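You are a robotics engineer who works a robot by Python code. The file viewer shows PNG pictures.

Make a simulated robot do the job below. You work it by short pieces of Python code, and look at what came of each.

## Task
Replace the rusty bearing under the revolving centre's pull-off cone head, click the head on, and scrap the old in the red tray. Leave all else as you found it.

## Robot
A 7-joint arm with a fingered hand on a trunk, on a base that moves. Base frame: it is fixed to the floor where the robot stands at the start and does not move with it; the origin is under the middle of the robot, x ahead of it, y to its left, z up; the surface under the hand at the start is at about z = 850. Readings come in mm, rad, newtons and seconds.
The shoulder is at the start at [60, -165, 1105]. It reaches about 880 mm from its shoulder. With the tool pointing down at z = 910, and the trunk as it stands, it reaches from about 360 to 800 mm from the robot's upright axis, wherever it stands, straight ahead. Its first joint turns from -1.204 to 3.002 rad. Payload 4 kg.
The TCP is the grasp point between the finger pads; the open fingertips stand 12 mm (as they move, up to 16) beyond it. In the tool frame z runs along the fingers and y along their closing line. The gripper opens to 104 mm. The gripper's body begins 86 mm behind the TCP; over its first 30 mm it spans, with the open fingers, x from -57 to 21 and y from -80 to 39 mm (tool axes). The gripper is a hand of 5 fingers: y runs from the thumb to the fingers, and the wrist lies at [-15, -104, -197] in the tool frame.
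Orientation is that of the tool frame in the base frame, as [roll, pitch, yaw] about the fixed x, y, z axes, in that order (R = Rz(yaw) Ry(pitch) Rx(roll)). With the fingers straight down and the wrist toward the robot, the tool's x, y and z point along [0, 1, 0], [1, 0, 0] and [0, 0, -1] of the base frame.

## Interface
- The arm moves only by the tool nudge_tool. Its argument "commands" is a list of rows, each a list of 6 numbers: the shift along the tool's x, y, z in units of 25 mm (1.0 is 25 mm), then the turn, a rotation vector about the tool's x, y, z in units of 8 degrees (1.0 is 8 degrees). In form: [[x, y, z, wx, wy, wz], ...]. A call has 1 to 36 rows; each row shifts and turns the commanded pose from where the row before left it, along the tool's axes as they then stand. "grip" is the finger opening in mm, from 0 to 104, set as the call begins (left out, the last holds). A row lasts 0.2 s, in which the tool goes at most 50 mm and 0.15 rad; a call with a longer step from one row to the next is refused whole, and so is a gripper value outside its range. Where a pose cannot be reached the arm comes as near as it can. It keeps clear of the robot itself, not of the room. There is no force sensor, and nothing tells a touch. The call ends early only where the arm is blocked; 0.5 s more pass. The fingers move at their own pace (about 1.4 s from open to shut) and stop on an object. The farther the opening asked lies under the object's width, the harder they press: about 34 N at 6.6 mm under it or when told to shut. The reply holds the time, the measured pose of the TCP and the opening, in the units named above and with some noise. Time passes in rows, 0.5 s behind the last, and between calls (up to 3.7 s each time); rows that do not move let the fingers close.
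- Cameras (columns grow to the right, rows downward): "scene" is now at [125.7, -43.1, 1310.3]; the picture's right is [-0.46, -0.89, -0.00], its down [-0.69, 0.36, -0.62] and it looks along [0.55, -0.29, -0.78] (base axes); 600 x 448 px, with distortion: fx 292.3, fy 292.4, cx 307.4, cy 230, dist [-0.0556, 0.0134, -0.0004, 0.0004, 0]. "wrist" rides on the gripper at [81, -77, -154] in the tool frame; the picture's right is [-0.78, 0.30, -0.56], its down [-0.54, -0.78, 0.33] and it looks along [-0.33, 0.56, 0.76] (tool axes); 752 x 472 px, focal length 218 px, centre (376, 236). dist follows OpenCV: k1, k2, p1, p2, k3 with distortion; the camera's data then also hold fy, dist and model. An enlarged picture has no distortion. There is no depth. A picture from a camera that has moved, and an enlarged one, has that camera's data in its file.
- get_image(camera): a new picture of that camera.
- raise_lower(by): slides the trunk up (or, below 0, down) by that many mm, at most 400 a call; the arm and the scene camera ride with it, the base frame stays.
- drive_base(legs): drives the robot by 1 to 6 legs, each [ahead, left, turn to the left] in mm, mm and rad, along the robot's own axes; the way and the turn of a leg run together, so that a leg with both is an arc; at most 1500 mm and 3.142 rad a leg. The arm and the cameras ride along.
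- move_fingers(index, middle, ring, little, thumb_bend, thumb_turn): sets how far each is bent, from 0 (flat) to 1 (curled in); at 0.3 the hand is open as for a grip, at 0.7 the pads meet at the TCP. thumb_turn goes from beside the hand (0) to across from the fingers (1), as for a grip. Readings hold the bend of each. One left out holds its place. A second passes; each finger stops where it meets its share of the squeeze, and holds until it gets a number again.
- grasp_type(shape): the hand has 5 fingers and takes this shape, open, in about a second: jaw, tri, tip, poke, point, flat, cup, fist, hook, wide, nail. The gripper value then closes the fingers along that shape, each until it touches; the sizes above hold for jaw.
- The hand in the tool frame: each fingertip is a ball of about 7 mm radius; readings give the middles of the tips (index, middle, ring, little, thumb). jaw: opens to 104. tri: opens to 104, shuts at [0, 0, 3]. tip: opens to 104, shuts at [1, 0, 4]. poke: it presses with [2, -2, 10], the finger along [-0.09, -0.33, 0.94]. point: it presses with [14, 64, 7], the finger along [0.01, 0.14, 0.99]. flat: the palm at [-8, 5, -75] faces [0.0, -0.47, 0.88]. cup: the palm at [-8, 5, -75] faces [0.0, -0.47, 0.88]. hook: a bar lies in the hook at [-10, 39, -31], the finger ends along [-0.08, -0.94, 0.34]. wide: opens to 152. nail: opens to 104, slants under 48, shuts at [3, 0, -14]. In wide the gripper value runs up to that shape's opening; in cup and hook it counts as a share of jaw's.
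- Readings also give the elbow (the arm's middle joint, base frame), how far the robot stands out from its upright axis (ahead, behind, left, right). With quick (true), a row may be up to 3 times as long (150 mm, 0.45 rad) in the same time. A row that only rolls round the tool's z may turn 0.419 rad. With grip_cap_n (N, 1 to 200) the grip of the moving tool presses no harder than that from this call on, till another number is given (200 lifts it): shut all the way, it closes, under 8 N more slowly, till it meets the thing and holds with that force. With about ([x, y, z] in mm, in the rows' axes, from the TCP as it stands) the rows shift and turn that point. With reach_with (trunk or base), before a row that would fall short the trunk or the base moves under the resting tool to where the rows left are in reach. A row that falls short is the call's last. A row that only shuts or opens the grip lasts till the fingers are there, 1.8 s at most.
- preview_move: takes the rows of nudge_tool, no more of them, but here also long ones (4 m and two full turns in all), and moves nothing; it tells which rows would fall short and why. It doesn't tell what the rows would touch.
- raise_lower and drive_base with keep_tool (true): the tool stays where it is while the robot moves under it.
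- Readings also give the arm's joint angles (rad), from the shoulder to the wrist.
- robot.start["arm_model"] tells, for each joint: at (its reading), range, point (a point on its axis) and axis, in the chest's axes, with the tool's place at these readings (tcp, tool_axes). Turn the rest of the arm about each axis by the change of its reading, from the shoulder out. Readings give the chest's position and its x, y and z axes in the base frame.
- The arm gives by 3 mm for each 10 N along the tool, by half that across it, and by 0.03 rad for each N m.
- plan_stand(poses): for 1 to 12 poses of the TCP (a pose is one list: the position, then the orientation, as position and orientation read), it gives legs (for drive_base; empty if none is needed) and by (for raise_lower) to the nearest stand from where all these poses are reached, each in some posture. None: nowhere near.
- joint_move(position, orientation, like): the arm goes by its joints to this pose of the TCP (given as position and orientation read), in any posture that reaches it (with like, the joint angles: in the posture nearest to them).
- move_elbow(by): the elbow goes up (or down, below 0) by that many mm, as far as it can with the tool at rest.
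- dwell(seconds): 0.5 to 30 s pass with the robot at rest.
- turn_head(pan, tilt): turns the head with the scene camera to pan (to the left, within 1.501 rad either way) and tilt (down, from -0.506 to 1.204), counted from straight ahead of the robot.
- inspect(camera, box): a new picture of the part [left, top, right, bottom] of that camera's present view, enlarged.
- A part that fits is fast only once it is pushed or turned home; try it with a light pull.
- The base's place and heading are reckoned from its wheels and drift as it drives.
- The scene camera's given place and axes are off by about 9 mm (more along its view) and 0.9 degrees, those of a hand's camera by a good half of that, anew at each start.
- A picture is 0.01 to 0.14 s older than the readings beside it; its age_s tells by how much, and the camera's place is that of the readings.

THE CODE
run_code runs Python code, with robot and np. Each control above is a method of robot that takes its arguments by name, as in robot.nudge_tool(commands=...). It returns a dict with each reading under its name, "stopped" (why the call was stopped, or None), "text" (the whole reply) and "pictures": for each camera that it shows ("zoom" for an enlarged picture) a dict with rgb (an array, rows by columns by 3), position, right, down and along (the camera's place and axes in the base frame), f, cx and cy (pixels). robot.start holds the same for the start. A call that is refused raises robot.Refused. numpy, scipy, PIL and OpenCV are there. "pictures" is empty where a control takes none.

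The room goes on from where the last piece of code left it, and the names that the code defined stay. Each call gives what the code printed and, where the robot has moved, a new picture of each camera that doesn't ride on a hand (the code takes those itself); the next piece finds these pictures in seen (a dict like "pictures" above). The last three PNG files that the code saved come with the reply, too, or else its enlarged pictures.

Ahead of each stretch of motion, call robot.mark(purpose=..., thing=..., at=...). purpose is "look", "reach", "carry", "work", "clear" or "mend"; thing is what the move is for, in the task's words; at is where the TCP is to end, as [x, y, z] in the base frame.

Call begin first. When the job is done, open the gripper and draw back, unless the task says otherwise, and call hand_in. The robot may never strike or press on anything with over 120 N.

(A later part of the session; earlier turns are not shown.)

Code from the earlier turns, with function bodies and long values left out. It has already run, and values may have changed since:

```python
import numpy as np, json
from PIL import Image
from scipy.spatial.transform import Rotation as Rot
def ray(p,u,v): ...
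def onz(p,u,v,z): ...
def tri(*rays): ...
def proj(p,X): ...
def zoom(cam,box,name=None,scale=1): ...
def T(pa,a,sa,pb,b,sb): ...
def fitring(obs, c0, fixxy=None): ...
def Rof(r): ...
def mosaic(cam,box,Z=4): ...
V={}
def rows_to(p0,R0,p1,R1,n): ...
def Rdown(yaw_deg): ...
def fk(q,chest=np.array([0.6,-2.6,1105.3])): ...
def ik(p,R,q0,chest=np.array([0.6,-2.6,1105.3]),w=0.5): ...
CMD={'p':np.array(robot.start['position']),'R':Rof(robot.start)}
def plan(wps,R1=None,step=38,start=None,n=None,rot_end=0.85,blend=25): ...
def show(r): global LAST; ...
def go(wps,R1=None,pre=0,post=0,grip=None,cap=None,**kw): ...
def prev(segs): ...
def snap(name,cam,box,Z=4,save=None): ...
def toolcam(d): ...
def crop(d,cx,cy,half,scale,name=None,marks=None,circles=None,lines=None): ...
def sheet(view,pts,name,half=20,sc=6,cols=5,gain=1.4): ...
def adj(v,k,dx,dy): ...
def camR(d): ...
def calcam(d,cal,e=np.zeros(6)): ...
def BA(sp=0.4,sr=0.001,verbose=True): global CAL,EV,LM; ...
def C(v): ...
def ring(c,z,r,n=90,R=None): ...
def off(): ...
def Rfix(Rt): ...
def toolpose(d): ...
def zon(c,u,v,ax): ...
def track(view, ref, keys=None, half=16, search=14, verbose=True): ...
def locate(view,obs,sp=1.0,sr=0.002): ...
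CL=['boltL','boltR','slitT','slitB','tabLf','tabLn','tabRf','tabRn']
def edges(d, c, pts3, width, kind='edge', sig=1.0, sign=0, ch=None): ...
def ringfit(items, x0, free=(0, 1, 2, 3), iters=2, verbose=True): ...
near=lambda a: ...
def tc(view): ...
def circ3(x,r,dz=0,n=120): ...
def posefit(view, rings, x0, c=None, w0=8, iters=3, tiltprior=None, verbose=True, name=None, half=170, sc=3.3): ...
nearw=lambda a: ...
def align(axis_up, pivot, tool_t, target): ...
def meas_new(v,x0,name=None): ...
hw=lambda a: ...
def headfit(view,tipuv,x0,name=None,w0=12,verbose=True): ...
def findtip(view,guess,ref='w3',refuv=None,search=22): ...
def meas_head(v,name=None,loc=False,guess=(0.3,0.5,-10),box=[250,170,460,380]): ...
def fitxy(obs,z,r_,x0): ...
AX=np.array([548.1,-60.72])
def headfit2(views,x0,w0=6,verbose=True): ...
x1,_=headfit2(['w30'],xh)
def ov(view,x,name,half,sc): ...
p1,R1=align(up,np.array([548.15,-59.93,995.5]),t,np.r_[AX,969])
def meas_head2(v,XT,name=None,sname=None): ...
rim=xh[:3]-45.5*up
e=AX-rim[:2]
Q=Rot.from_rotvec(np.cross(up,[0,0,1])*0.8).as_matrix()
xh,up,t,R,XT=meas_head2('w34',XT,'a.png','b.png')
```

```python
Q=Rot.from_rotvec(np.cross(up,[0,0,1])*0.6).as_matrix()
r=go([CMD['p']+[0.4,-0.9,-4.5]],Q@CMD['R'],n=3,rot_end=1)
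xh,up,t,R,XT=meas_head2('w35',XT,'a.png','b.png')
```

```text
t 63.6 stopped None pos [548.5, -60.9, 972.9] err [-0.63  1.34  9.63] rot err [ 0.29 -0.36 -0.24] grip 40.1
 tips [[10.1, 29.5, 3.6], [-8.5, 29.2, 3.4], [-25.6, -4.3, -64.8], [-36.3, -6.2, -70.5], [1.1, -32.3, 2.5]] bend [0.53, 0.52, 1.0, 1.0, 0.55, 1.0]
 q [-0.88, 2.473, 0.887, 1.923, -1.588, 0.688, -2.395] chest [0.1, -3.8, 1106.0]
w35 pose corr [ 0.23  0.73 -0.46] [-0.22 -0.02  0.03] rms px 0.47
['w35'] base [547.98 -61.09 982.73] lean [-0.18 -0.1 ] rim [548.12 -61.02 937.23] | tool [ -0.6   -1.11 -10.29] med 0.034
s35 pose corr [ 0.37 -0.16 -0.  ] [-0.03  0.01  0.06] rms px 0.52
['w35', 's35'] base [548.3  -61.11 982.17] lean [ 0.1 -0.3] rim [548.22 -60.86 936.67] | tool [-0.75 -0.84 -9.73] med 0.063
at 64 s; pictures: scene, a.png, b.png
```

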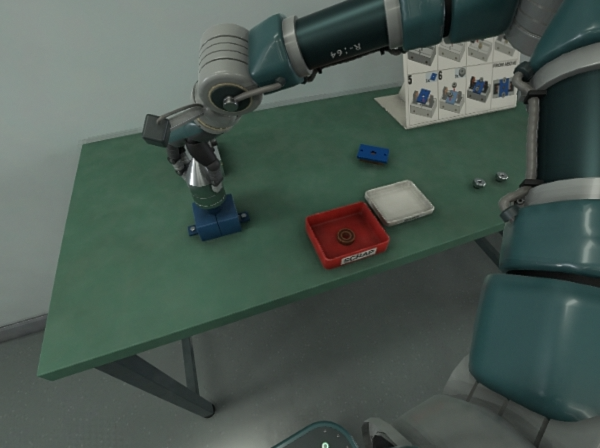

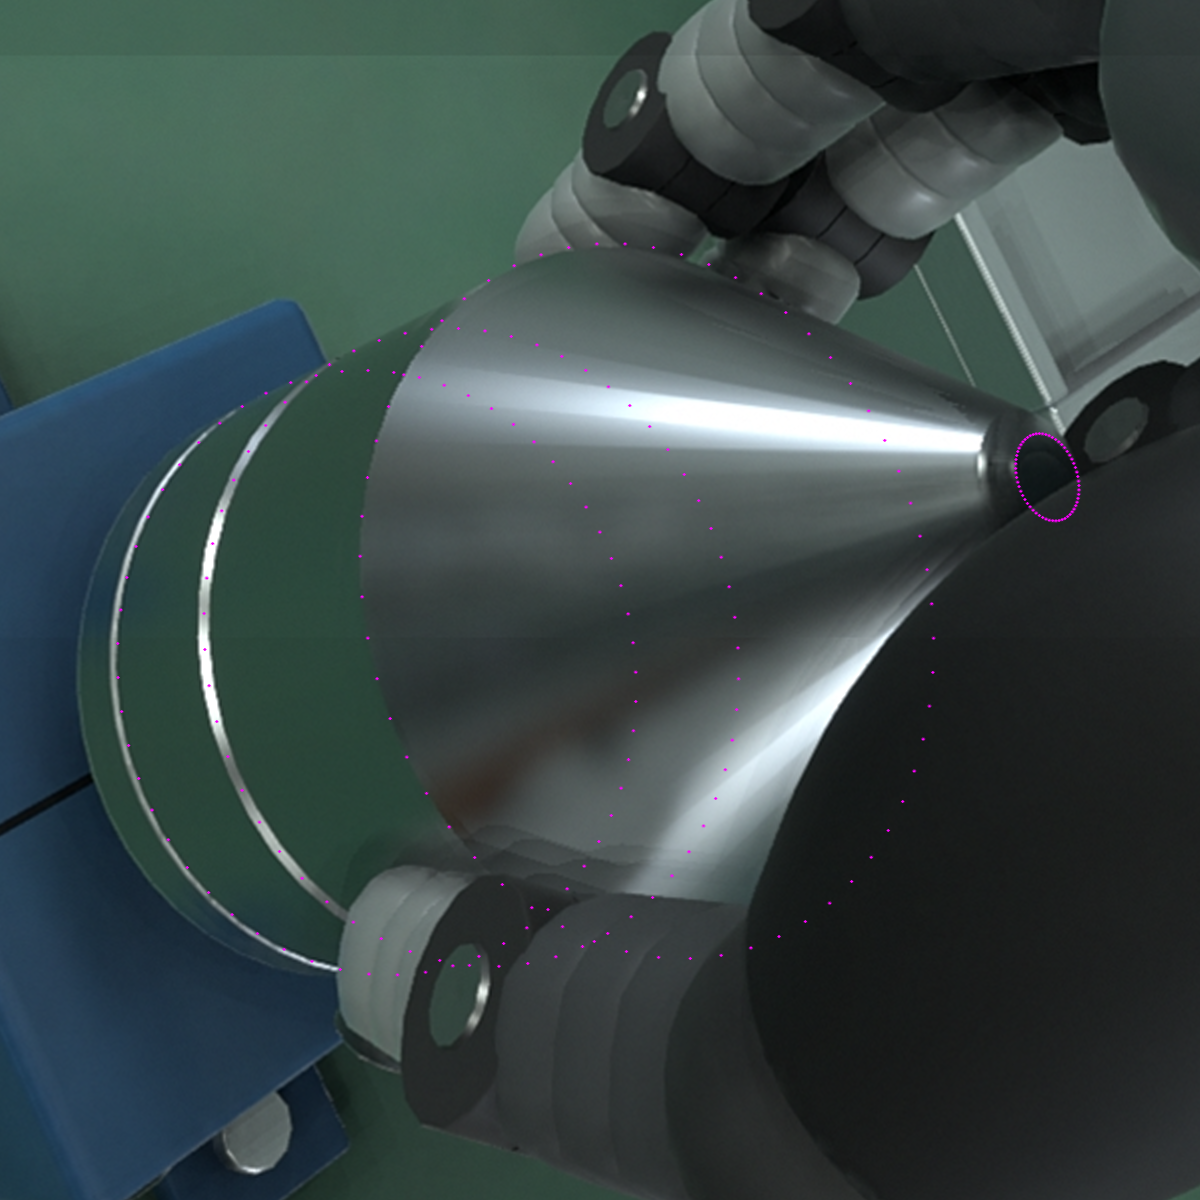

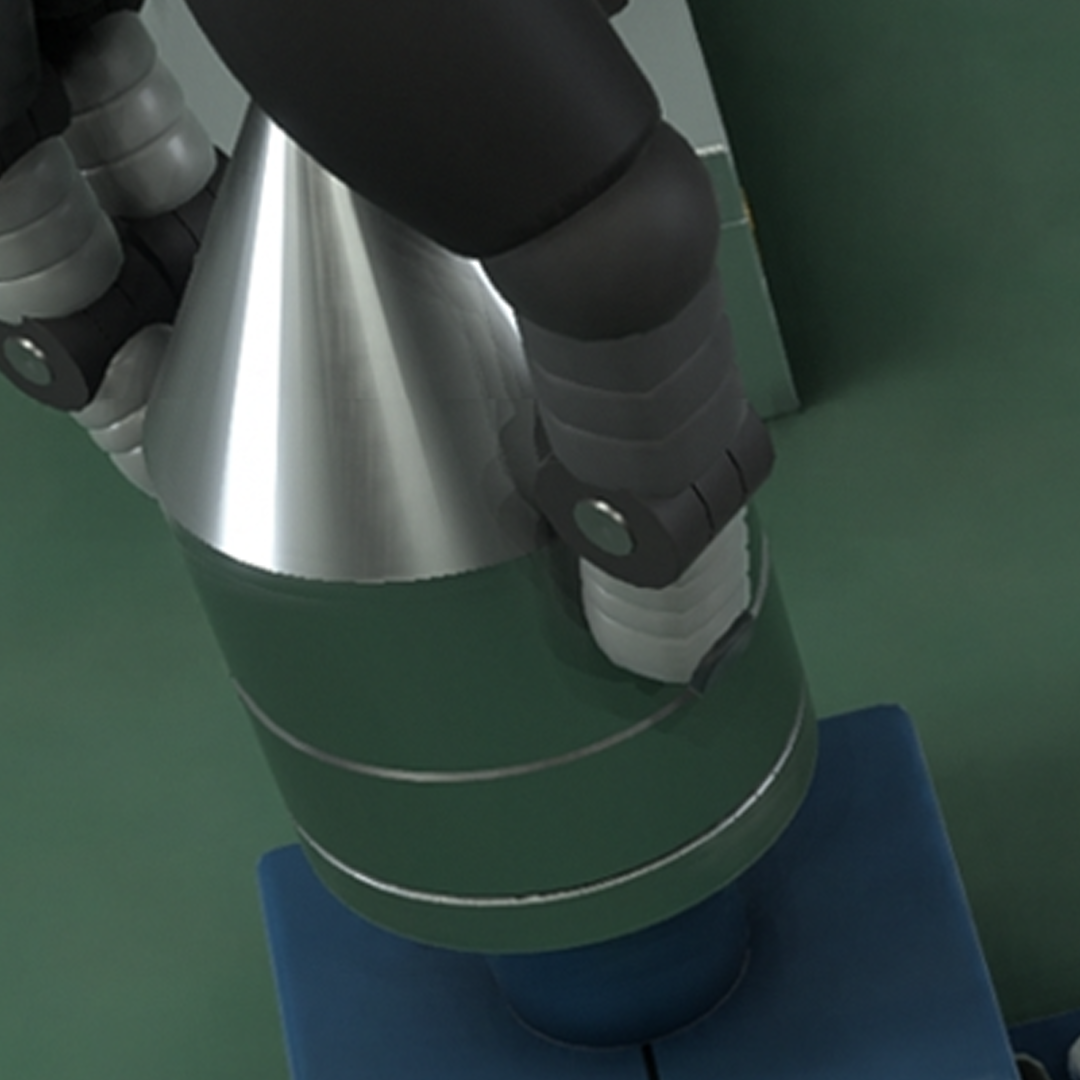

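```python
r=go([CMD['p']+[0,0,11.5]],n=4)
xh,up,t,R,XT=meas_head2('w36',XT,None,'b.png')
print('true tcp',t,'cmd',CMD['p'])
```

```text
t 64.5 stopped None pos [548.2, -61.4, 974.0] err [-0.93  0.84 -0.77] rot err [ 0.14  0.23 -0.19] grip 40.0
 tips [[10.1, 29.5, 3.6], [-8.2, 31.4, 4.0], [-25.6, -4.3, -64.8], [-36.3, -6.2, -70.5], [1.1, -32.3, 2.5]] bend [0.53, 0.52, 1.0, 1.0, 0.55, 1.0]
 q [-0.869, 2.471, 0.887, 1.929, -1.573, 0.696, -2.403] chest [3.8, -2.9, 1106.7]
w36 pose corr [ 0.43  1.31 -0.6 ] [-0.04 -0.04 -0.03] rms px 0.39
['w36'] base [547.86 -60.87 982.84] lean [-0.19 -0.03] rim [548.01 -60.85 937.34] | tool [-0.4  -1.11 -9.43] med 0.041
s36 pose corr [ 0.18 -0.25 -0.03] [-0.01  0.01  0.04] rms px 0.45
['w36', 's36'] base [548.16 -60.93 982.28] lean [ 0.07 -0.2 ] rim [548.1  -60.77 936.78] | tool [-0.59 -0.88 -8.86] med 0.051
true tcp [548.63 -60.09 973.4 ] cmd [549.13 -62.24 974.77]
at 65 s; pictures: scene, b.png
```

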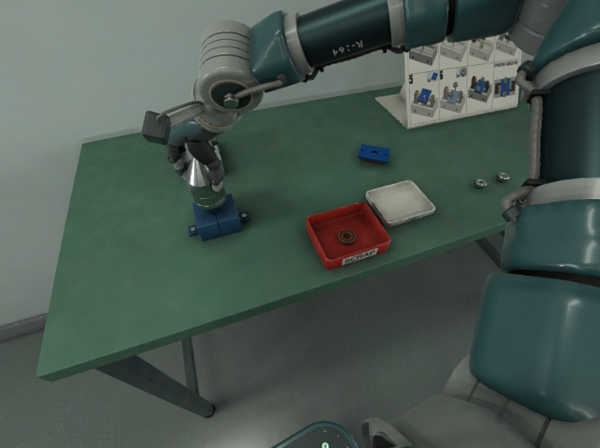

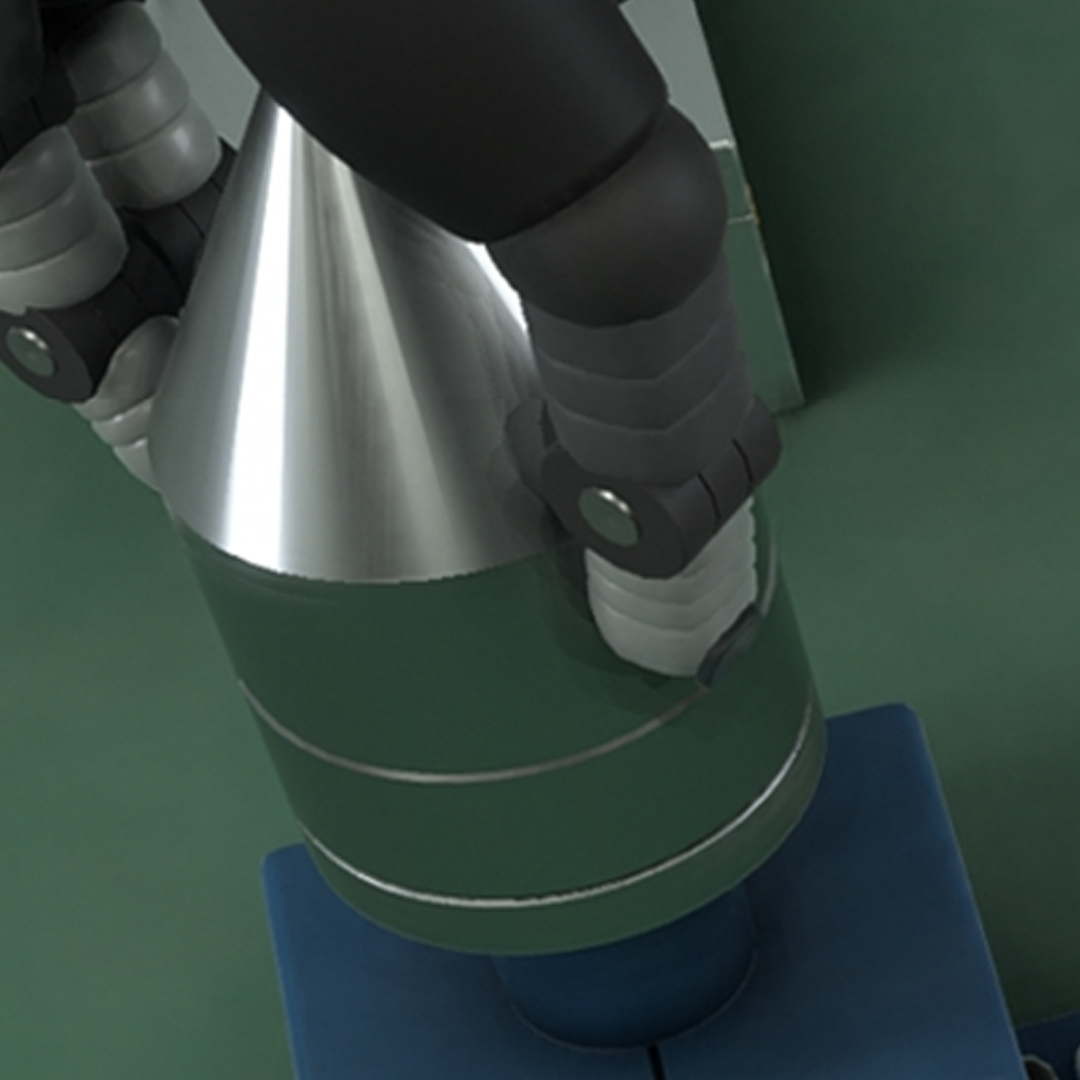

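```python
robot.mark(purpose='clear',thing='cone head',at=[450,-200,1150])
r=robot.nudge_tool(commands=[[0]*6],grip=95);show(r)
xh,up,t,R,XT=meas_head2('w37',XT+[0,0,2])
wps=[CMD['p']+[0,0,125],[450,-200,1150]]
pv=robot.preview_move(commands=plan(wps,Rdown(10),blend=40,step=30)[0])['text'];print(pv)
if pv.startswith('every'):
    r=go(wps,Rdown(10),blend=40,step=30)
    z=zoom('scene',[160,145,270,245],'a.png',2)
    z=zoom('scene',[295,165,445,277],'b.png',1.5)
    A=V['s0']['rgb'];B=mosaic('scene',[20,0,600,400],4)['rgb']
    Image.fromarray(np.vstack([A[200:1200],B[200:1200]])).resize((1392,1200)).save('c.png')
```

```text
t 66.1 stopped None pos [547.8, -61.0, 975.9] err [-1.33  1.24  1.13] rot err [ 0.14  0.23 -0.19] grip 96.9
 tips [[8.7, 53.6, 3.7], [-9.0, 55.4, 4.2], [-24.7, -6.7, -55.9], [-36.1, -8.0, -62.1], [0.0, -55.6, 3.5]] bend [0.33, 0.33, 0.95, 0.97, 0.32, 0.97]
 q [-0.867, 2.47, 0.888, 1.927, -1.564, 0.698, -2.412] chest [2.9, -2.4, 1106.9]
w37 pose corr [-0.16  0.6   0.84] [-0.07 -0.05 -0.01] rms px 0.99
['w37'] base [547.69 -60.6  983.29] lean [-0.16  0.09] rim [547.82 -60.67 937.79] | tool [-0.29 -0.1  -6.55] med 0.043
s37 pose corr [ 0.29 -0.19 -0.06] [-0.01  0.01  0.03] rms px 0.46
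['w37', 's37'] base [548.09 -60.74 982.45] lean [ 0.23 -0.11] rim [547.91 -60.66 936.95] | tool [-0.6   0.19 -5.7 ] med 0.051
every row is in reach
fingertips at the last pose, as now bent (base frame): [[500.0, -180.0, 1147.0], [504.0, -198.0, 1147.0], [446.0, -224.0, 1207.0], [447.0, -235.0, 1213.0], [393.0, -208.0, 1148.0]]
t 69.0 stopped None pos [449.8, -197.7, 1149.1] err [-0.2  2.3 -0.9] rot err [ 0.01 -0.03  0.15] grip 96.9
 tips [[8.7, 53.6, 3.7], [-8.0, 54.7, 3.5], [-24.8, -6.8, -54.5], [-36.1, -8.0, -62.1], [-0.1, -55.4, 3.0]] bend [0.33, 0.33, 0.95, 0.96, 0.32, 0.97]
 q [-0.389, 2.073, 0.984, 2.035, -1.318, 1.293, -2.428] chest [1.8, -3.5, 1105.9]
at 69 s; pictures: scene, a.png, b.png, c.png
```

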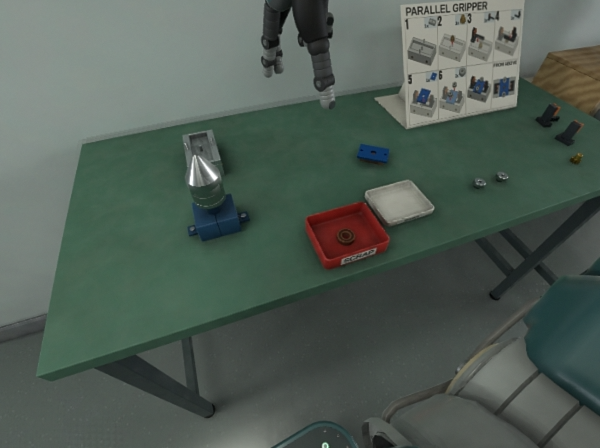

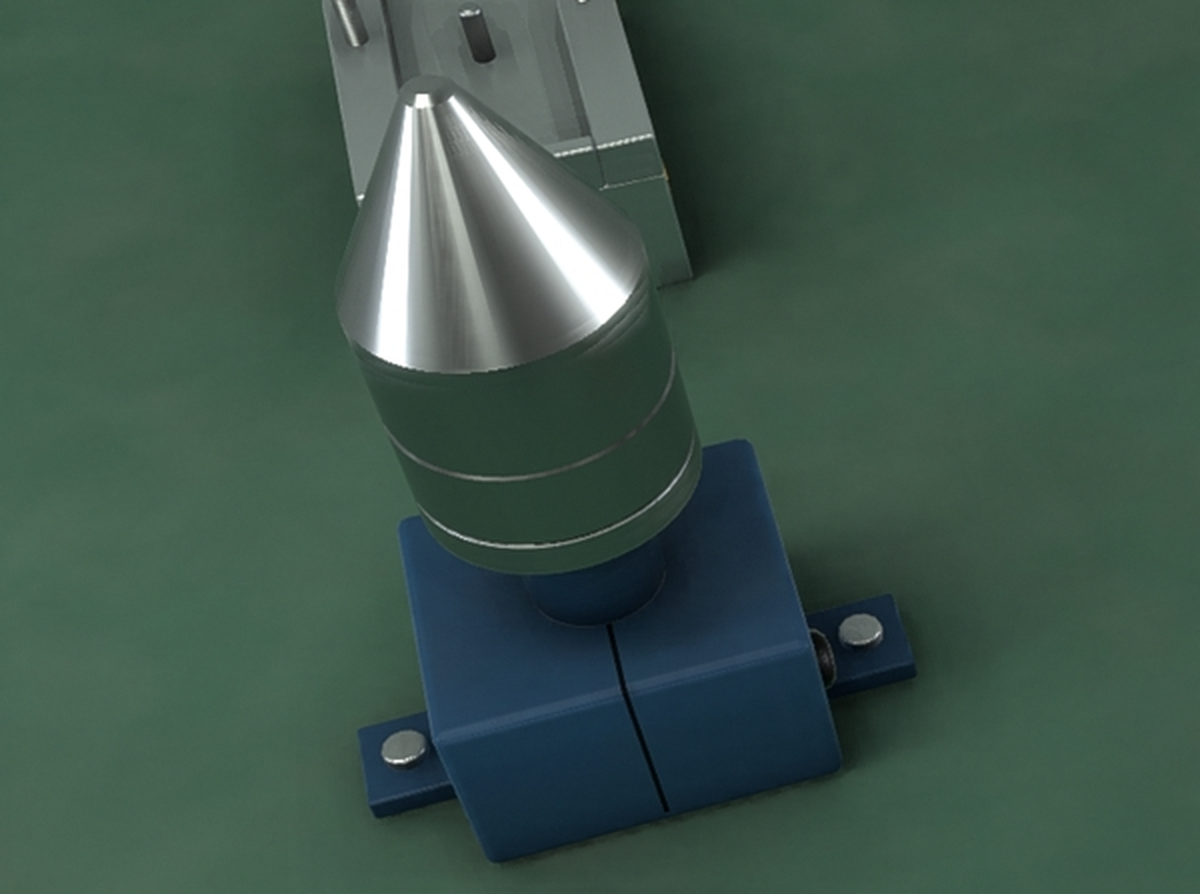

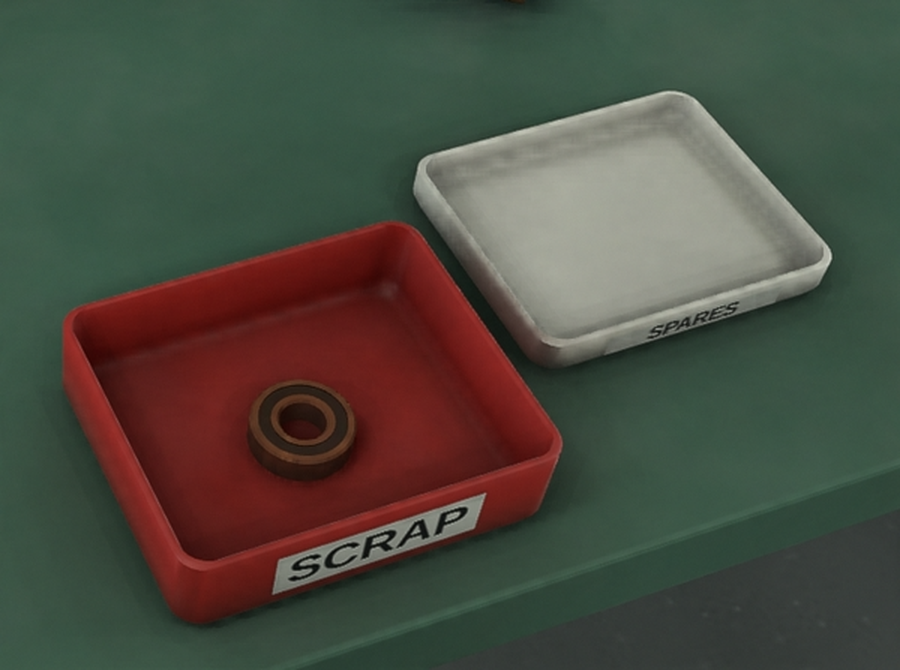

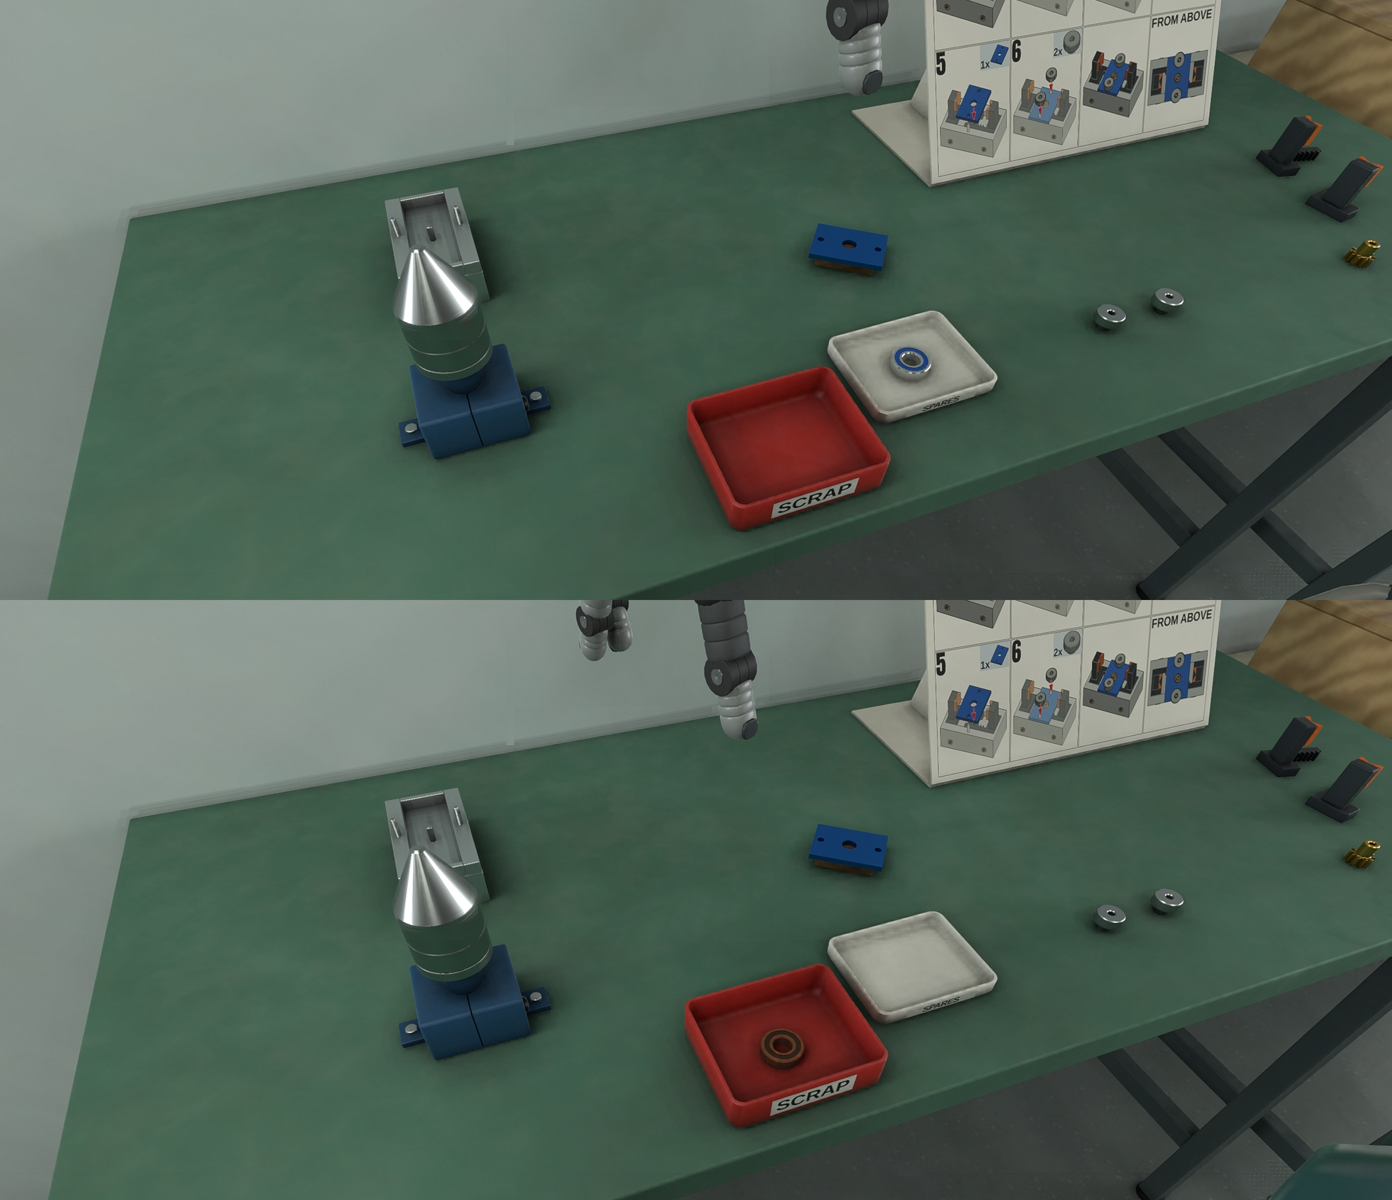

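Request:
hand_in()

```text
Handed in.
```

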